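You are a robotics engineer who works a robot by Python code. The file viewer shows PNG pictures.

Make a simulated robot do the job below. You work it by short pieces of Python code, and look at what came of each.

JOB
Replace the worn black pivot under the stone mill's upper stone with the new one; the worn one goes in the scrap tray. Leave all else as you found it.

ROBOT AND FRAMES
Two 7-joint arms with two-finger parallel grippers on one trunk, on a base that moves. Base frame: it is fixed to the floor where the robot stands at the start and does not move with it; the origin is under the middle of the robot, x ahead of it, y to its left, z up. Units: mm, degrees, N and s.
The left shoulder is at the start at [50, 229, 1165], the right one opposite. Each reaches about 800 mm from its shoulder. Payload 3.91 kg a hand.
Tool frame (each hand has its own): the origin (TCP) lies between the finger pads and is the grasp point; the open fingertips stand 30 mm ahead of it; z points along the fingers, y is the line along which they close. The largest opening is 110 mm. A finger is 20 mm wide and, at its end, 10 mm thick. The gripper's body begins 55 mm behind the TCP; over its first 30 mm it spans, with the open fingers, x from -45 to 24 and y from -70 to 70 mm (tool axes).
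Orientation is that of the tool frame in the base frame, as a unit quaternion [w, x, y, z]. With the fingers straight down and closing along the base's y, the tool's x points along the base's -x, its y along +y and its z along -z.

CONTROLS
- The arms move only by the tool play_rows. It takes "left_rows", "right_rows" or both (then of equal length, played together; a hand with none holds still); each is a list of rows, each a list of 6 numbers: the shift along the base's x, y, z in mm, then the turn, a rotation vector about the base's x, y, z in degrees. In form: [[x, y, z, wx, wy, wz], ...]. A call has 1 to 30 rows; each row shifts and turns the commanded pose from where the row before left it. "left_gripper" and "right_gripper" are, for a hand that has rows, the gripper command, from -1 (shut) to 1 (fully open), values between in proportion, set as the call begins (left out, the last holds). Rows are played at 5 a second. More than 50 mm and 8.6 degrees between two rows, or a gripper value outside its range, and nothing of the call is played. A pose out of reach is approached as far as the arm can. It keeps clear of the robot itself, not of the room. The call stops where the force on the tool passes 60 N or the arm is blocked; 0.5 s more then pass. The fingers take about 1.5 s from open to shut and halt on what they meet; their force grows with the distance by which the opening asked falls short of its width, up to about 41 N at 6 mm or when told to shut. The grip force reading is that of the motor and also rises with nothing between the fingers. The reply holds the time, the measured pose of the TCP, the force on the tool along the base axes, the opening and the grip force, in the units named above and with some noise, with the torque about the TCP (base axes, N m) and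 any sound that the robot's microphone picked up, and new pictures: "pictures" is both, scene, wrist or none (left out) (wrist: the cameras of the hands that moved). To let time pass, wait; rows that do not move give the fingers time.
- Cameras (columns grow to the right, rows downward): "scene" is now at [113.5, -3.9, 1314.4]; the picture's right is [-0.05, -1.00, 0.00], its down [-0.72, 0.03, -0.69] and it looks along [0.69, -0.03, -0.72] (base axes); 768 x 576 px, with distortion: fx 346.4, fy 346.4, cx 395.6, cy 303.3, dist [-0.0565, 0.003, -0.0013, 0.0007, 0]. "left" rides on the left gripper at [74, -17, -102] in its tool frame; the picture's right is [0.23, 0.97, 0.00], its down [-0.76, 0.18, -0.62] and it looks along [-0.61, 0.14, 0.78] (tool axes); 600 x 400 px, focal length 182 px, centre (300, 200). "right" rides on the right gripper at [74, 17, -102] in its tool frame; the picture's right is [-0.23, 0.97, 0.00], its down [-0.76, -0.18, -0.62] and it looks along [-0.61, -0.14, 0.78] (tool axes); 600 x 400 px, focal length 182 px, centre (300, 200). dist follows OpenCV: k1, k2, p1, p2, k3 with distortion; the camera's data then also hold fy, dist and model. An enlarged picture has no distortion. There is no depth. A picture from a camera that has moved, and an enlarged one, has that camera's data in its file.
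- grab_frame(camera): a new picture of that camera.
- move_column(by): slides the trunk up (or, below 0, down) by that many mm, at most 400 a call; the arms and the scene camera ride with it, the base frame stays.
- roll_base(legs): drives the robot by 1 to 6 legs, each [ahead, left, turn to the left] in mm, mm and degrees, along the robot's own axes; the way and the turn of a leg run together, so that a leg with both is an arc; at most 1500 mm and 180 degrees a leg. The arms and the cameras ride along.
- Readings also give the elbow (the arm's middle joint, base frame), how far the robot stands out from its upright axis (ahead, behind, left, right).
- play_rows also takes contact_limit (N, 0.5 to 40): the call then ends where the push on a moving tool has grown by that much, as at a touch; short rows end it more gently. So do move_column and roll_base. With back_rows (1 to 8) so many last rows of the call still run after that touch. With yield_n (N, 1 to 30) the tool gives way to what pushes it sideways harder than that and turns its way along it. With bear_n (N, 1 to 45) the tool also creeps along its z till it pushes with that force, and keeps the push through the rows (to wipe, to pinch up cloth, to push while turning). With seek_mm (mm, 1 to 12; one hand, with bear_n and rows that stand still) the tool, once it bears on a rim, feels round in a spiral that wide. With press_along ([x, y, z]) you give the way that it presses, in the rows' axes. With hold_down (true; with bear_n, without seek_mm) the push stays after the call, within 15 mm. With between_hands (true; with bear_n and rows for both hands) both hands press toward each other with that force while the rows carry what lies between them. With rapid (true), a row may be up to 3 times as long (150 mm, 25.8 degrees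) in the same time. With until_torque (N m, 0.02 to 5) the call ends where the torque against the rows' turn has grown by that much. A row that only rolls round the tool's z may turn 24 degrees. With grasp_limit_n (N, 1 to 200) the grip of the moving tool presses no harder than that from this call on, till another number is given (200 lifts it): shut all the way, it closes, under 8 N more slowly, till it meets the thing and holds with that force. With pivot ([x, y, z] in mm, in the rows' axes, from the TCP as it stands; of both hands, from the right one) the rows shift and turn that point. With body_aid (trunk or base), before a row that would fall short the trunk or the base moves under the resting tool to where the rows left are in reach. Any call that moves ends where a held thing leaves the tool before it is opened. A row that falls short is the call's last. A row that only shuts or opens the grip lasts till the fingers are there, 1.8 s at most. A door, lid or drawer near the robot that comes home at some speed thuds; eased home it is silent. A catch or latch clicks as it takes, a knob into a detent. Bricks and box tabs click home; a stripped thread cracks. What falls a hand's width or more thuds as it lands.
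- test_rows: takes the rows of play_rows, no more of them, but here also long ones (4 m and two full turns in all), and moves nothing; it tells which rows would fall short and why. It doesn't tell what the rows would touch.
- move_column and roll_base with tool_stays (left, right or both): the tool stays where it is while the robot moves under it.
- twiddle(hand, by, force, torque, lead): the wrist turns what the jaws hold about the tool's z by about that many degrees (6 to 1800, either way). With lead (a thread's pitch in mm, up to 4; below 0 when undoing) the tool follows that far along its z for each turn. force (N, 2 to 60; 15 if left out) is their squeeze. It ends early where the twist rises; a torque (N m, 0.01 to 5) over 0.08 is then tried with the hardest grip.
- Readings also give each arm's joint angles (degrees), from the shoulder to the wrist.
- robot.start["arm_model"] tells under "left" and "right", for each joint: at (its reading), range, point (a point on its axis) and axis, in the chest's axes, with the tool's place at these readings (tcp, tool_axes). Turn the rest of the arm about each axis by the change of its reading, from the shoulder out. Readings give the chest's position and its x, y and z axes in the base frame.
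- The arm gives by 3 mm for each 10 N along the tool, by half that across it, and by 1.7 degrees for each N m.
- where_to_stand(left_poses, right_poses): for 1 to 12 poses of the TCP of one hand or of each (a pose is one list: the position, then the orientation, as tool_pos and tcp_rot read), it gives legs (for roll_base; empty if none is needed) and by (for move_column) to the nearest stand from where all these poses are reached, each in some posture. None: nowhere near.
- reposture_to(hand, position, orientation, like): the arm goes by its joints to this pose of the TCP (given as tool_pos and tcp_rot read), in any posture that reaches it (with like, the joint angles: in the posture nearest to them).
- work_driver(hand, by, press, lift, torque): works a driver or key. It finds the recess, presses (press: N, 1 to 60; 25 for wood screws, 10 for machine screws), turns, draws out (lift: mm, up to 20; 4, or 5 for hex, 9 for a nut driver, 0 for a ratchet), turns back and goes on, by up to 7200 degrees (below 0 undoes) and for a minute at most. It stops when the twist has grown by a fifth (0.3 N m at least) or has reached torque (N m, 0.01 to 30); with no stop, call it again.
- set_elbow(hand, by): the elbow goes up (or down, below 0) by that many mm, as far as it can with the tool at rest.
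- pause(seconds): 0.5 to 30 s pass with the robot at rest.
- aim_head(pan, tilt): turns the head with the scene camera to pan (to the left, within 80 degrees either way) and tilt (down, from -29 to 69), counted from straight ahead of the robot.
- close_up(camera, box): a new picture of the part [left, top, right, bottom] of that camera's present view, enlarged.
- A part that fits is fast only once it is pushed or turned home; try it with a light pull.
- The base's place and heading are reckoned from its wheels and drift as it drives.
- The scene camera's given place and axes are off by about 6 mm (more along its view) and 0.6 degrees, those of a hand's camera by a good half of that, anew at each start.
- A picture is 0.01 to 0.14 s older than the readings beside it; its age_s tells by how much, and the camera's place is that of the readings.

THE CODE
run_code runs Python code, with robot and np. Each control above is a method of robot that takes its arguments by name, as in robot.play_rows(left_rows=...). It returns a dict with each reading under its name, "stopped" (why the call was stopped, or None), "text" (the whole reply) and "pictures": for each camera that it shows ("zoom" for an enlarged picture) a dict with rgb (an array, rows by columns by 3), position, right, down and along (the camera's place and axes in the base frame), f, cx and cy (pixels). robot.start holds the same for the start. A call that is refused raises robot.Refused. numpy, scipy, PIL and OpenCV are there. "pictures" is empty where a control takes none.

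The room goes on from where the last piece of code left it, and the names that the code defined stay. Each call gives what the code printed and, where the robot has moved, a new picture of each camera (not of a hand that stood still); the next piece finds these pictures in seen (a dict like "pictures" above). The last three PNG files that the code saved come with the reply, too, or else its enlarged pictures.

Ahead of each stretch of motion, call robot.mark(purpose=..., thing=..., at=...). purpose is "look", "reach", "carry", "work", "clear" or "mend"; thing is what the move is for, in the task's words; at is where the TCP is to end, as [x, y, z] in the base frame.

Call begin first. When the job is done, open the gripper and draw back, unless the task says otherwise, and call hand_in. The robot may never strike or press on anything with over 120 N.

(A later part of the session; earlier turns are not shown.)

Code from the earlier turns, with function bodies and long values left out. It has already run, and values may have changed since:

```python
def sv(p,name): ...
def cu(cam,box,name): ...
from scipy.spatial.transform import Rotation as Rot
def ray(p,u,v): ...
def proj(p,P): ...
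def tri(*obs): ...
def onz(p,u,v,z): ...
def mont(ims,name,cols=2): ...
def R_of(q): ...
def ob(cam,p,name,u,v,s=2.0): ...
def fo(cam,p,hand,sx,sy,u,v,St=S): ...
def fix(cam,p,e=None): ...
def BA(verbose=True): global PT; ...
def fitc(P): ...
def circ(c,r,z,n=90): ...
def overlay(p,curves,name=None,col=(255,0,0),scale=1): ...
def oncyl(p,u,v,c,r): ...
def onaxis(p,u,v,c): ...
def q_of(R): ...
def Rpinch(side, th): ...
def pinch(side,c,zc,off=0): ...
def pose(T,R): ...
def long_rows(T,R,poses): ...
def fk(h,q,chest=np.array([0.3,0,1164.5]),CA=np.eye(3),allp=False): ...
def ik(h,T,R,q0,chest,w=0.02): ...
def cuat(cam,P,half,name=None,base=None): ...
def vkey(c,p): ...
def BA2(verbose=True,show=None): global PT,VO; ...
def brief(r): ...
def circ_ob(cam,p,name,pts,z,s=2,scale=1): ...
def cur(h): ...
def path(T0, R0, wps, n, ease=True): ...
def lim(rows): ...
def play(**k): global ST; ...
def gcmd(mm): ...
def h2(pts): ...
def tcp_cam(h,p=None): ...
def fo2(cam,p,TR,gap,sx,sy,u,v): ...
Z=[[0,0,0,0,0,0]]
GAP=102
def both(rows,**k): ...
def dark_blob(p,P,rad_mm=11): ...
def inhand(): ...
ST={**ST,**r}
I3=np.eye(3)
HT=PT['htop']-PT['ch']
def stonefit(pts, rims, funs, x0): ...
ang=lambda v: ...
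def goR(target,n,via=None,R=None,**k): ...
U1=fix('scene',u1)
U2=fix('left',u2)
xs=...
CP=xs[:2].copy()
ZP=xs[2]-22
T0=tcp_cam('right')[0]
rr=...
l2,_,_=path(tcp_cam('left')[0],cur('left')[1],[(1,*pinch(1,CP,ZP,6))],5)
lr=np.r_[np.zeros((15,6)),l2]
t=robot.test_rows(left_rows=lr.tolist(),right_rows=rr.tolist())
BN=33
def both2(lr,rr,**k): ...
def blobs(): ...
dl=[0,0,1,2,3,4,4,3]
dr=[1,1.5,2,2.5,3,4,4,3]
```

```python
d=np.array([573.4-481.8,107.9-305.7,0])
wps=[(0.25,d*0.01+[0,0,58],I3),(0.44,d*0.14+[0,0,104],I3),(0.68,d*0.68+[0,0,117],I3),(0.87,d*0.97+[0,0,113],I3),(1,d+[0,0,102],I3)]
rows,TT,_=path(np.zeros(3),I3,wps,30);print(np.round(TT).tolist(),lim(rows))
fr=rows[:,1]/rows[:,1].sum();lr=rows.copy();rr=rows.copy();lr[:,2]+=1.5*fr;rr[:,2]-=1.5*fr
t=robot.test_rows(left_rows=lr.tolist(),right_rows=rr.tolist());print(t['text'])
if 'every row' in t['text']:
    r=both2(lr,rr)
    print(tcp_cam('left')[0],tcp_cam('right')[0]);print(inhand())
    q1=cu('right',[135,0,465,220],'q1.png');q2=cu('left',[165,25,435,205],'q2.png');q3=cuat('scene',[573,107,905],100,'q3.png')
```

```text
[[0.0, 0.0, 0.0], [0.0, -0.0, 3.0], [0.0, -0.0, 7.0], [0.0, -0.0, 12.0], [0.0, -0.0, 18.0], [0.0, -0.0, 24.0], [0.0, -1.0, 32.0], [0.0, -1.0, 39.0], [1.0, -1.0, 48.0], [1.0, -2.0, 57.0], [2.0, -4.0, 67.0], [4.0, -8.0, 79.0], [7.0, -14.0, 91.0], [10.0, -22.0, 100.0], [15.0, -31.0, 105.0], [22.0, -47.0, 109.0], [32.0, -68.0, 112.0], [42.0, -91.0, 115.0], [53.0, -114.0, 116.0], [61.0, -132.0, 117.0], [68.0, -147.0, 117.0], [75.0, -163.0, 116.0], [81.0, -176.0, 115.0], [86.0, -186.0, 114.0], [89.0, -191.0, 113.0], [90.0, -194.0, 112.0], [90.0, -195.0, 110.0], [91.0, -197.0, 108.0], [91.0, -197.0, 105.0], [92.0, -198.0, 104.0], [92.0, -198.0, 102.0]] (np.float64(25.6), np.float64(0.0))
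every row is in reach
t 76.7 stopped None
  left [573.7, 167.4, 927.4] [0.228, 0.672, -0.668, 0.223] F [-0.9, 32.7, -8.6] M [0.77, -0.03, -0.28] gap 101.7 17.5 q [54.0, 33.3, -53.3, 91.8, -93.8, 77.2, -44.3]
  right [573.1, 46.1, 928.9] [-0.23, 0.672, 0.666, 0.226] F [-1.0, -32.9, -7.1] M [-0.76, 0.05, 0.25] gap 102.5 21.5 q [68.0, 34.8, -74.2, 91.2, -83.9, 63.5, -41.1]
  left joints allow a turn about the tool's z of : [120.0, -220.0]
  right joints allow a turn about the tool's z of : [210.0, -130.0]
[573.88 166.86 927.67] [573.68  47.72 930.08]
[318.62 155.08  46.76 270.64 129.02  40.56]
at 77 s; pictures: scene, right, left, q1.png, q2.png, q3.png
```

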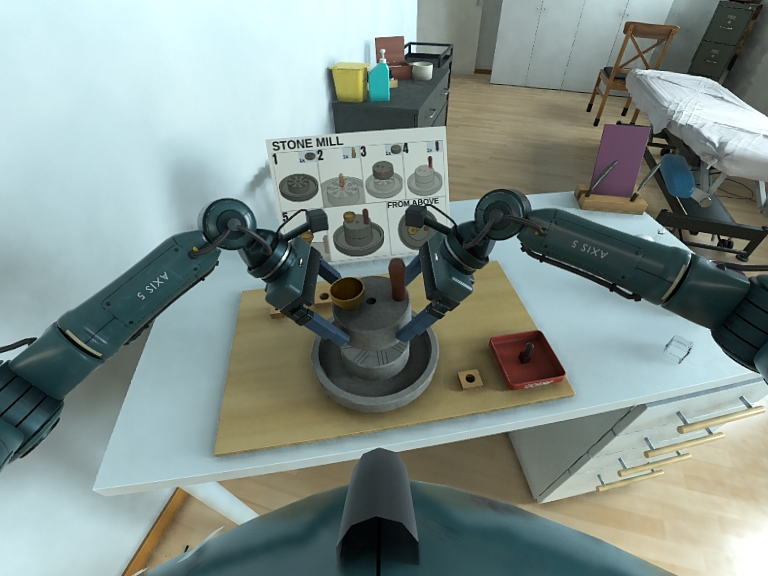

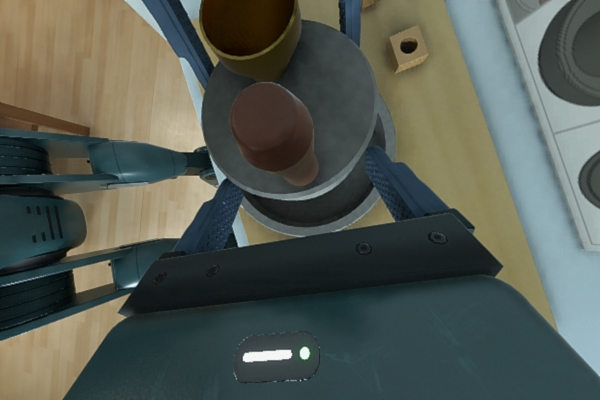

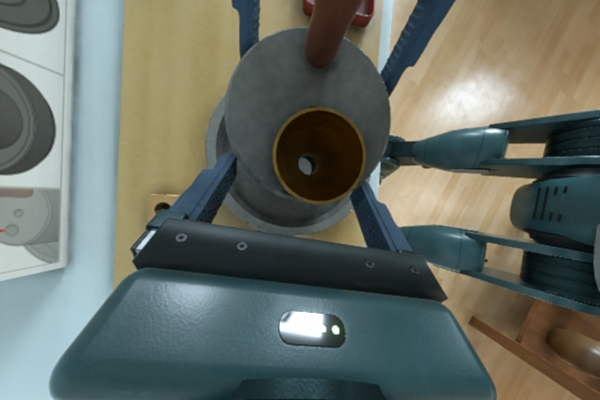

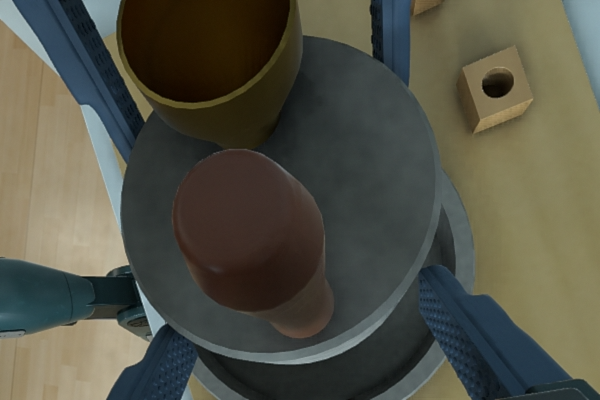

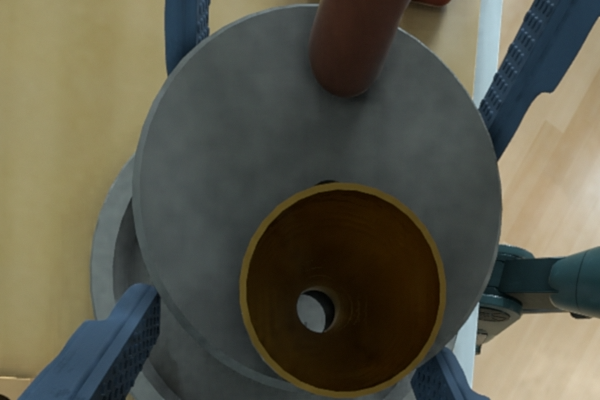

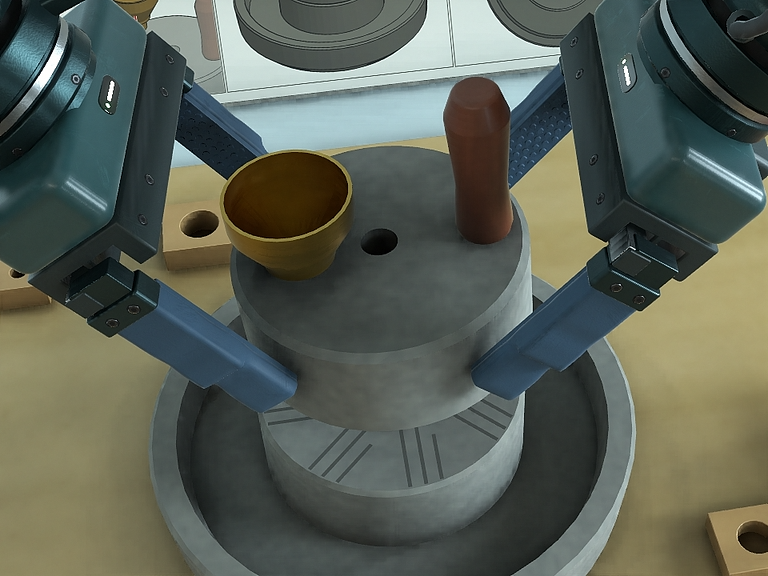

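```python
Q1=fix('right',q1);Q2=fix('left',q2);Q3=fix('scene',q3)
x=stonefit([(Q3,[0,0,0],379,242),(Q1,HT,234,213),(Q3,HT,475,93)],
 [(Q3,58,0,[(237,275),(258,317),(305,346),(365,353),(430,341),(485,309),(518,263),(523,228),(395,146),(345,152),(440,150)]),
  (Q2,58,0,[(141,180),(152,115),(200,46),(270,10),(420,44),(470,105),(499,190),(491,260),(452,337),(158,265),(205,330),(260,371)]),
  (Q1,58,0,[(123,215),(137,280),(180,326),(250,352),(330,340),(390,292),(425,230),(435,170),(418,105),(370,56),(320,38),(135,150)])],
 [(Q3,[(220,203),(235,172),(265,154),(297,150),(335,160),(353,188),(340,217),(310,236),(275,241),(238,230)]),(Q2,[(240,285),(265,218),(335,182),(405,211),(446,295),(420,368),(345,398),(275,364)]),(Q1,[(117,35),(135,83),(160,102),(195,109),(250,88),(285,48),(296,10)])],[573,107,935,0,0,0])
R=Rot.from_rotvec(np.radians(x[3:])).as_matrix()
print('bottom centre',x[:3]+R@[0,0,-49])
for h in ('left','right'):
    T,Rh=tcp_cam(h)
    print(h,[R.T@(T+Rh@np.array([9.5,s*ST[h+'_finger_gap']/2,29.5])-x[:3]) for s in (1,-1)])
print('check bh',onz(Q1,498,82,PT['bh'][2]),onz(Q3,199,224,PT['bh'][2]),PT['bh'])
```

```text
top centre [573.88 107.81 932.29] rot [-2.87 -0.27 -0.82] rms 0.83
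bottom centre [574.1  105.35 883.35]
left [array([-51.47,  33.73, -19.98]), array([ 50.2 ,  35.7 , -21.32])]
right [array([ 51.51, -33.21, -22.15]), array([-50.98, -33.83, -20.8 ])]
check bh [738.16 219.57 784.93] [737.05 218.56 784.93] [736.63 218.35 784.93]
at 77 s; pictures: none, as the robot has not moved
```

```python
base=np.array([[-.3,.3,-1.5,0,0,0],[-.3,.3,-2.5,0,0,0],[-.2,.2,-3,0,0,0],[0,0,-3,0,0,0],[0,0,-3,0,0,0],[0,0,-3,0,0,0],[0,0,-3,0,0,0],[0,0,-2,0,0,0]])
lr=base.copy();rr=base.copy();lr[:3,2]+=0.33;rr[:3,2]-=0.33
r=both2(lr,rr)
print(tcp_cam('left')[0],tcp_cam('right')[0]);print(inhand())
q3=cuat('scene',[573,106,875],80,'q3.png')
```

```text
t 78.8 stopped None
  left [571.1, 167.2, 909.2] [0.229, 0.672, -0.667, 0.224] F [-1.4, 33.1, -5.8] M [0.71, -0.01, -0.28] gap 102.0 18.6 q [52.1, 33.3, -53.9, 91.1, -94.5, 75.3, -46.0]
  right [570.3, 47.3, 905.3] [-0.228, 0.674, 0.666, 0.224] F [0.7, -32.3, -10.4] M [-0.85, 0.0, 0.15] gap 102.6 22.6 q [65.9, 34.4, -75.2, 90.2, -85.4, 61.5, -42.3]
  left joints allow a turn about the tool's z of : [120.0, -220.0]
  right joints allow a turn about the tool's z of : [270.0, -130.0]
[573.09 169.15 909.8 ] [570.51  47.93 906.44]
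[319.74 148.76  46.14 276.42 151.69  38.94]
at 79 s; pictures: scene, right, left, q3.png
```

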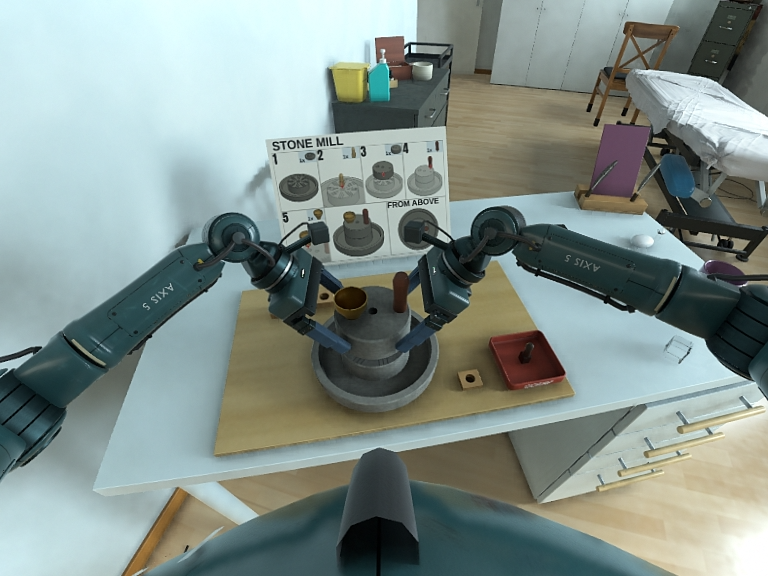

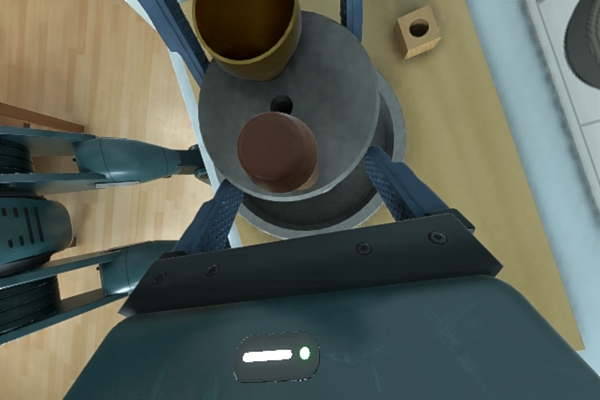

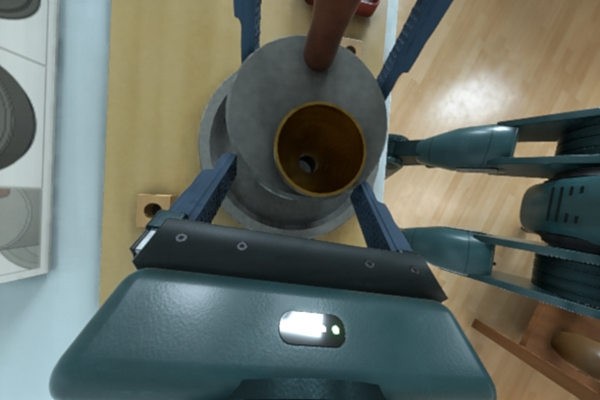

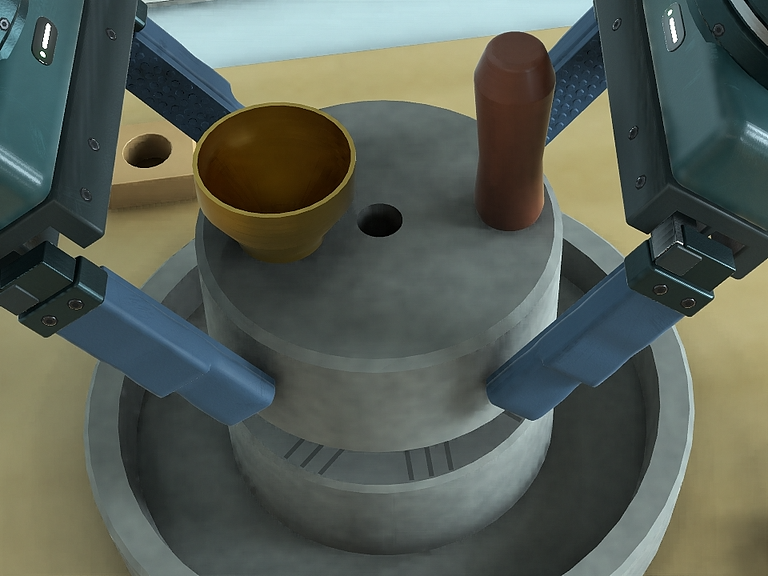

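```python
base=np.array([[.2,0,-2,0,0,0],[.2,0,-3,0,0,0]]+[[0,0,-d,0,0,0] for d in (3,3,3,3,2.5,2,2,1.5,1)])
lr=base.copy();rr=base.copy();lr[:2,2]-=0.1;rr[:2,2]+=0.1
r=both2(lr,rr)
print(tcp_cam('left')[0],tcp_cam('right')[0]);print(inhand())
q3=cuat('scene',[573,106,875],80,'q3.png')
```

```text
t 81.2 stopped None
  left [573.0, 167.9, 886.0] [0.231, 0.672, -0.667, 0.225] F [-1.6, 34.2, 0.2] M [0.57, 0.17, -0.28] gap 102.1 19.8 q [50.3, 32.8, -54.6, 88.8, -95.2, 73.2, -48.6]
  right [572.3, 47.7, 884.3] [-0.23, 0.674, 0.665, 0.227] F [1.1, -32.6, -2.1] M [-0.6, 0.15, 0.18] gap 102.6 22.2 q [63.6, 33.7, -75.6, 88.1, -85.7, 59.7, -44.8]
  left joints allow a turn about the tool's z of : [120.0, -220.0]
  right joints allow a turn about the tool's z of : [220.0, -120.0]
[574.34 168.32 887.62] [571.94  47.76 884.9 ]
[319.06 151.09  46.28 274.19 142.21  39.87]
at 81 s; pictures: scene, right, left, q3.png
```

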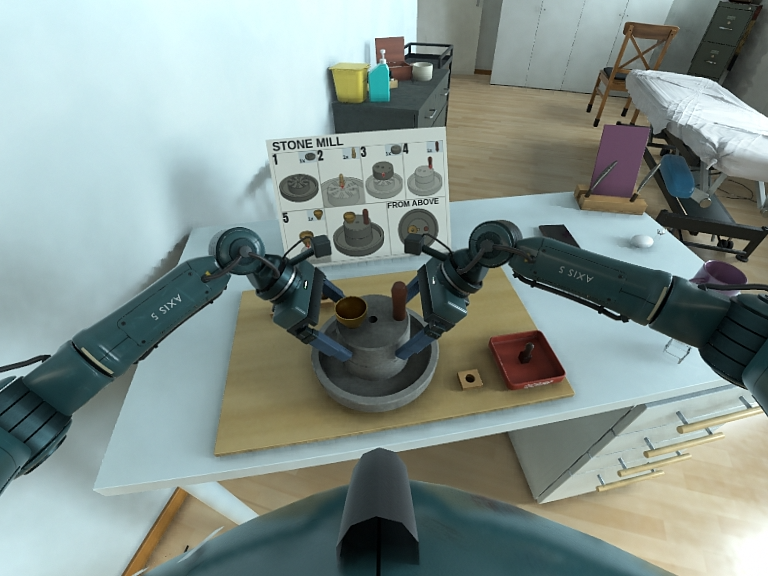

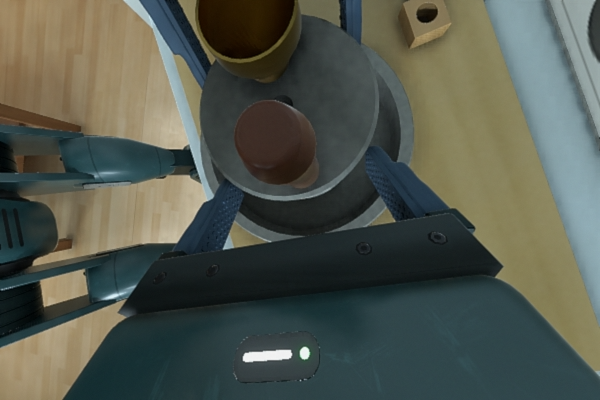

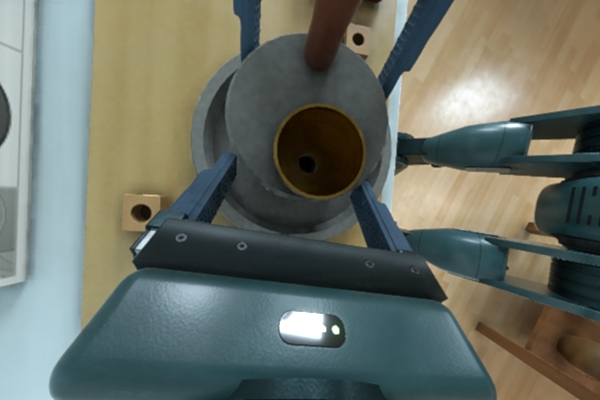

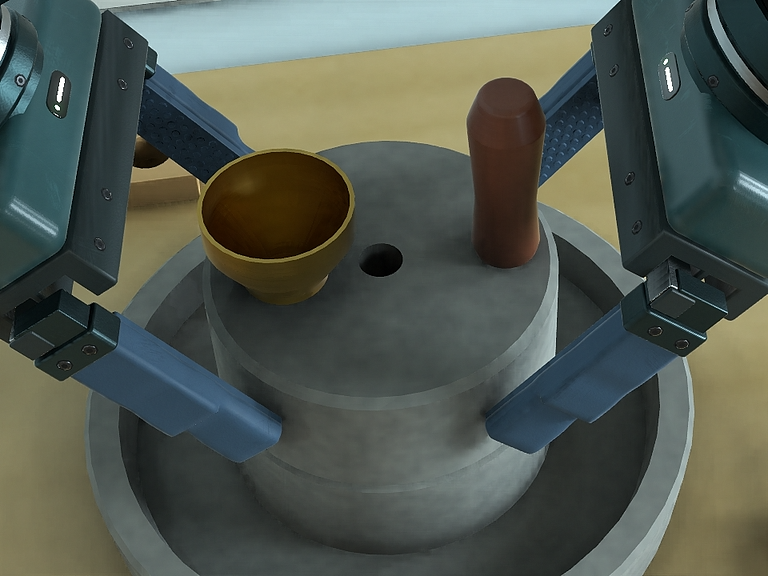

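```python
robot.mark(purpose='clear',thing="the stone mill's upper stone",at=[537,-70,1015])
st=[(0,8,0),(0,9,0),(0,9,3),(0,12,10),(0,16,18),(-3,20,24),(-8,20,26),(-10,18,24),(-9,13,17),(-5,7,8)]
r=play(left_rows=[[a,b,c,0,0,0] for a,b,c in st],right_rows=[[a,-b,c,0,0,0] for a,b,c in st],left_gripper=1,right_gripper=1)
e1=cuat('scene',[570,104,885],58,'e1.png');e2=cuat('scene',[540,-130,790],70,'e2.png');e3=cu('scene',[200,230,590,470],'e3.png')
E1=fix('scene',e1);h=dark_blob(E1,PT['ch']);print(onz(E1,*h,PT['ch'][2]),PT['ch'],proj(E1,[PT['htop'],PT['fun']]))
overlay(E1,[circ(PT['fun'],25.9,PT['fun'][2]),circ(PT['htop'],8,PT['htop'][2]),circ(PT['ch'],58,PT['ch'][2])],'e1.png');
```

```text
t 83.7 stopped None
  left [534.0, 283.8, 1016.7] [-0.243, -0.664, 0.665, -0.242] F [0.6, 0.0, 0.3] M [0.0, 0.01, -0.01] gap 110.1 0.1 q [54.0, 53.1, -42.0, 102.1, -76.3, 85.0, -48.9]
  right [533.7, -66.6, 1017.7] [-0.242, 0.665, 0.663, 0.244] F [-0.1, 0.1, 0.1] M [0.03, 0.0, -0.02] gap 109.8 0.0 q [69.7, 56.0, -64.2, 104.2, -70.4, 72.4, -46.6]
  left joints allow a turn about the tool's z of : [120.0, -220.0]
  right joints allow a turn about the tool's z of : [220.0, -120.0]
[571.32 106.97 888.85] [572.99 107.57 888.85] [[543.52  40.28]
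 [225.51 193.22]]
at 84 s; pictures: scene, right, left, e2.png, e3.png, e1.png
```

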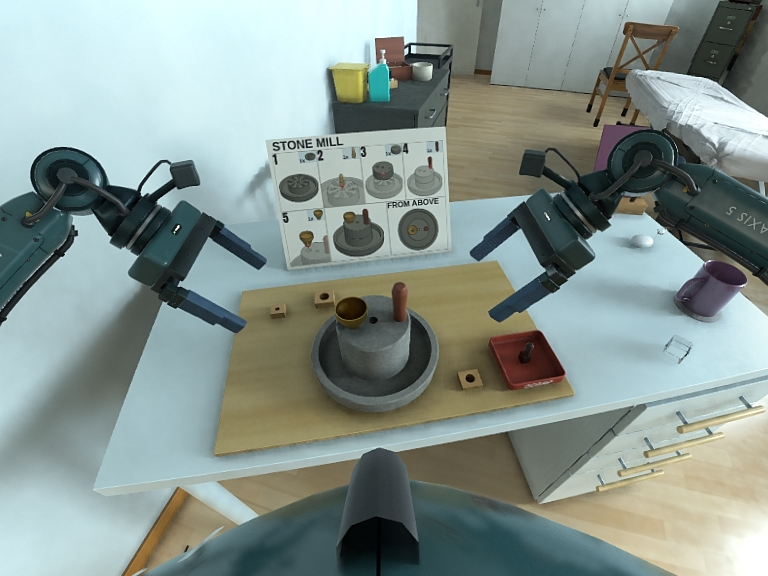

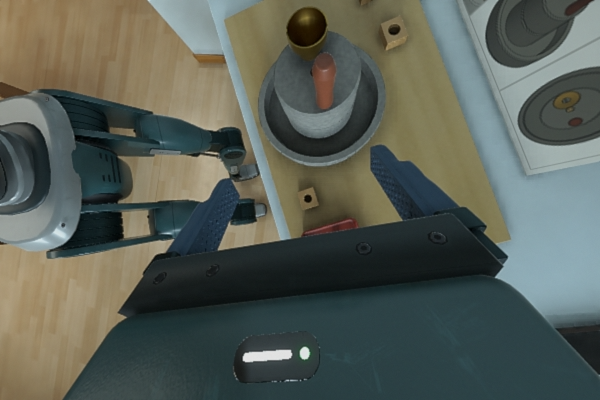

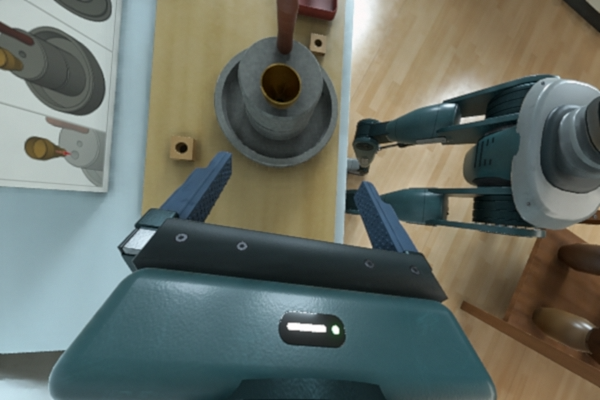

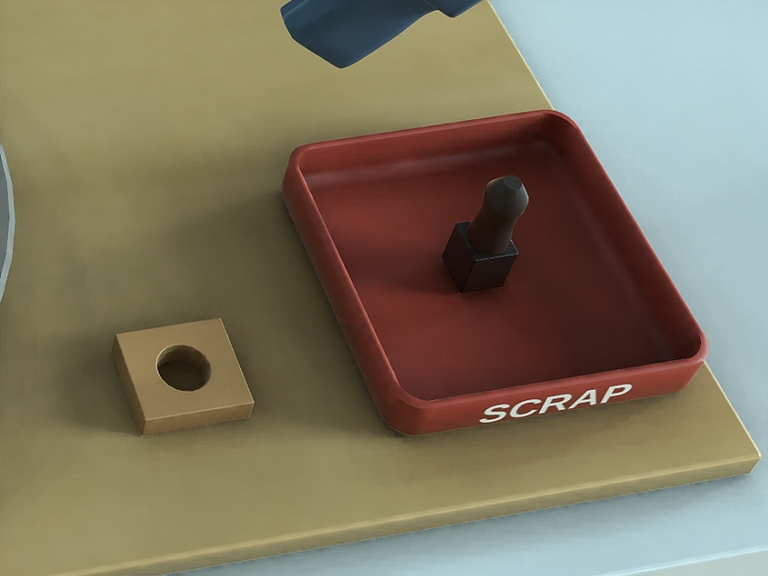

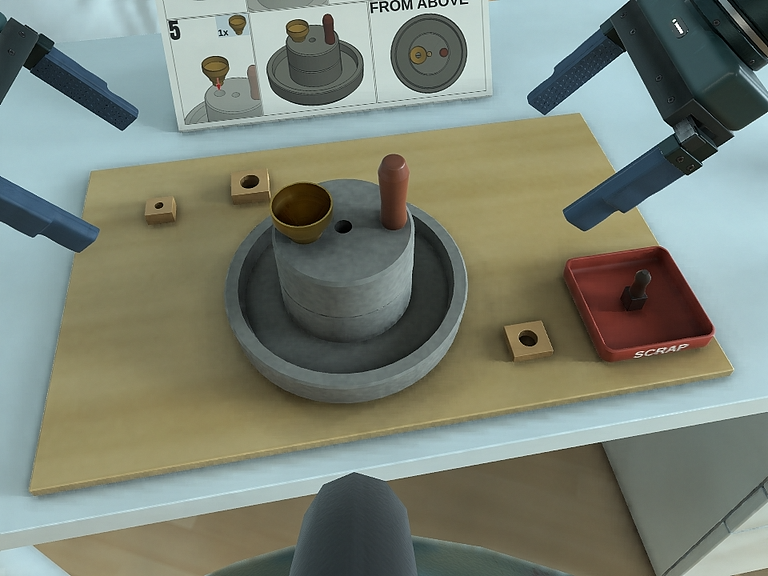

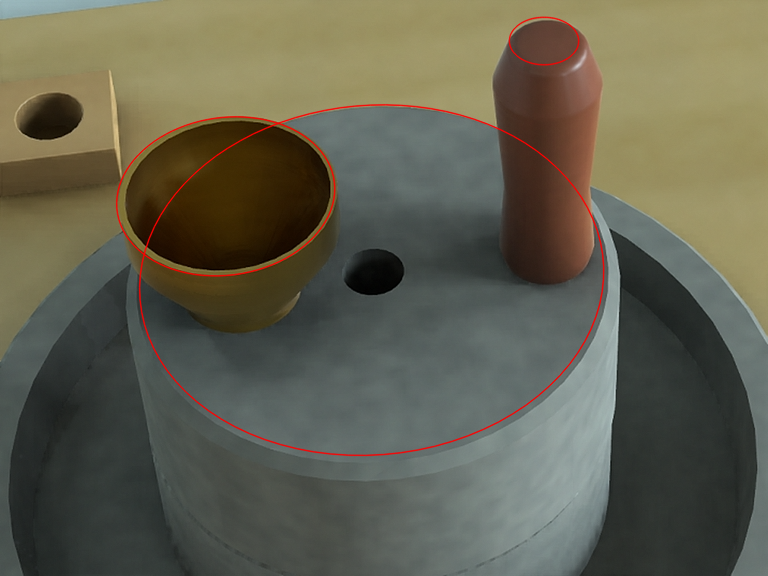

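Request:
hand_in()

```text
Handed in.
```

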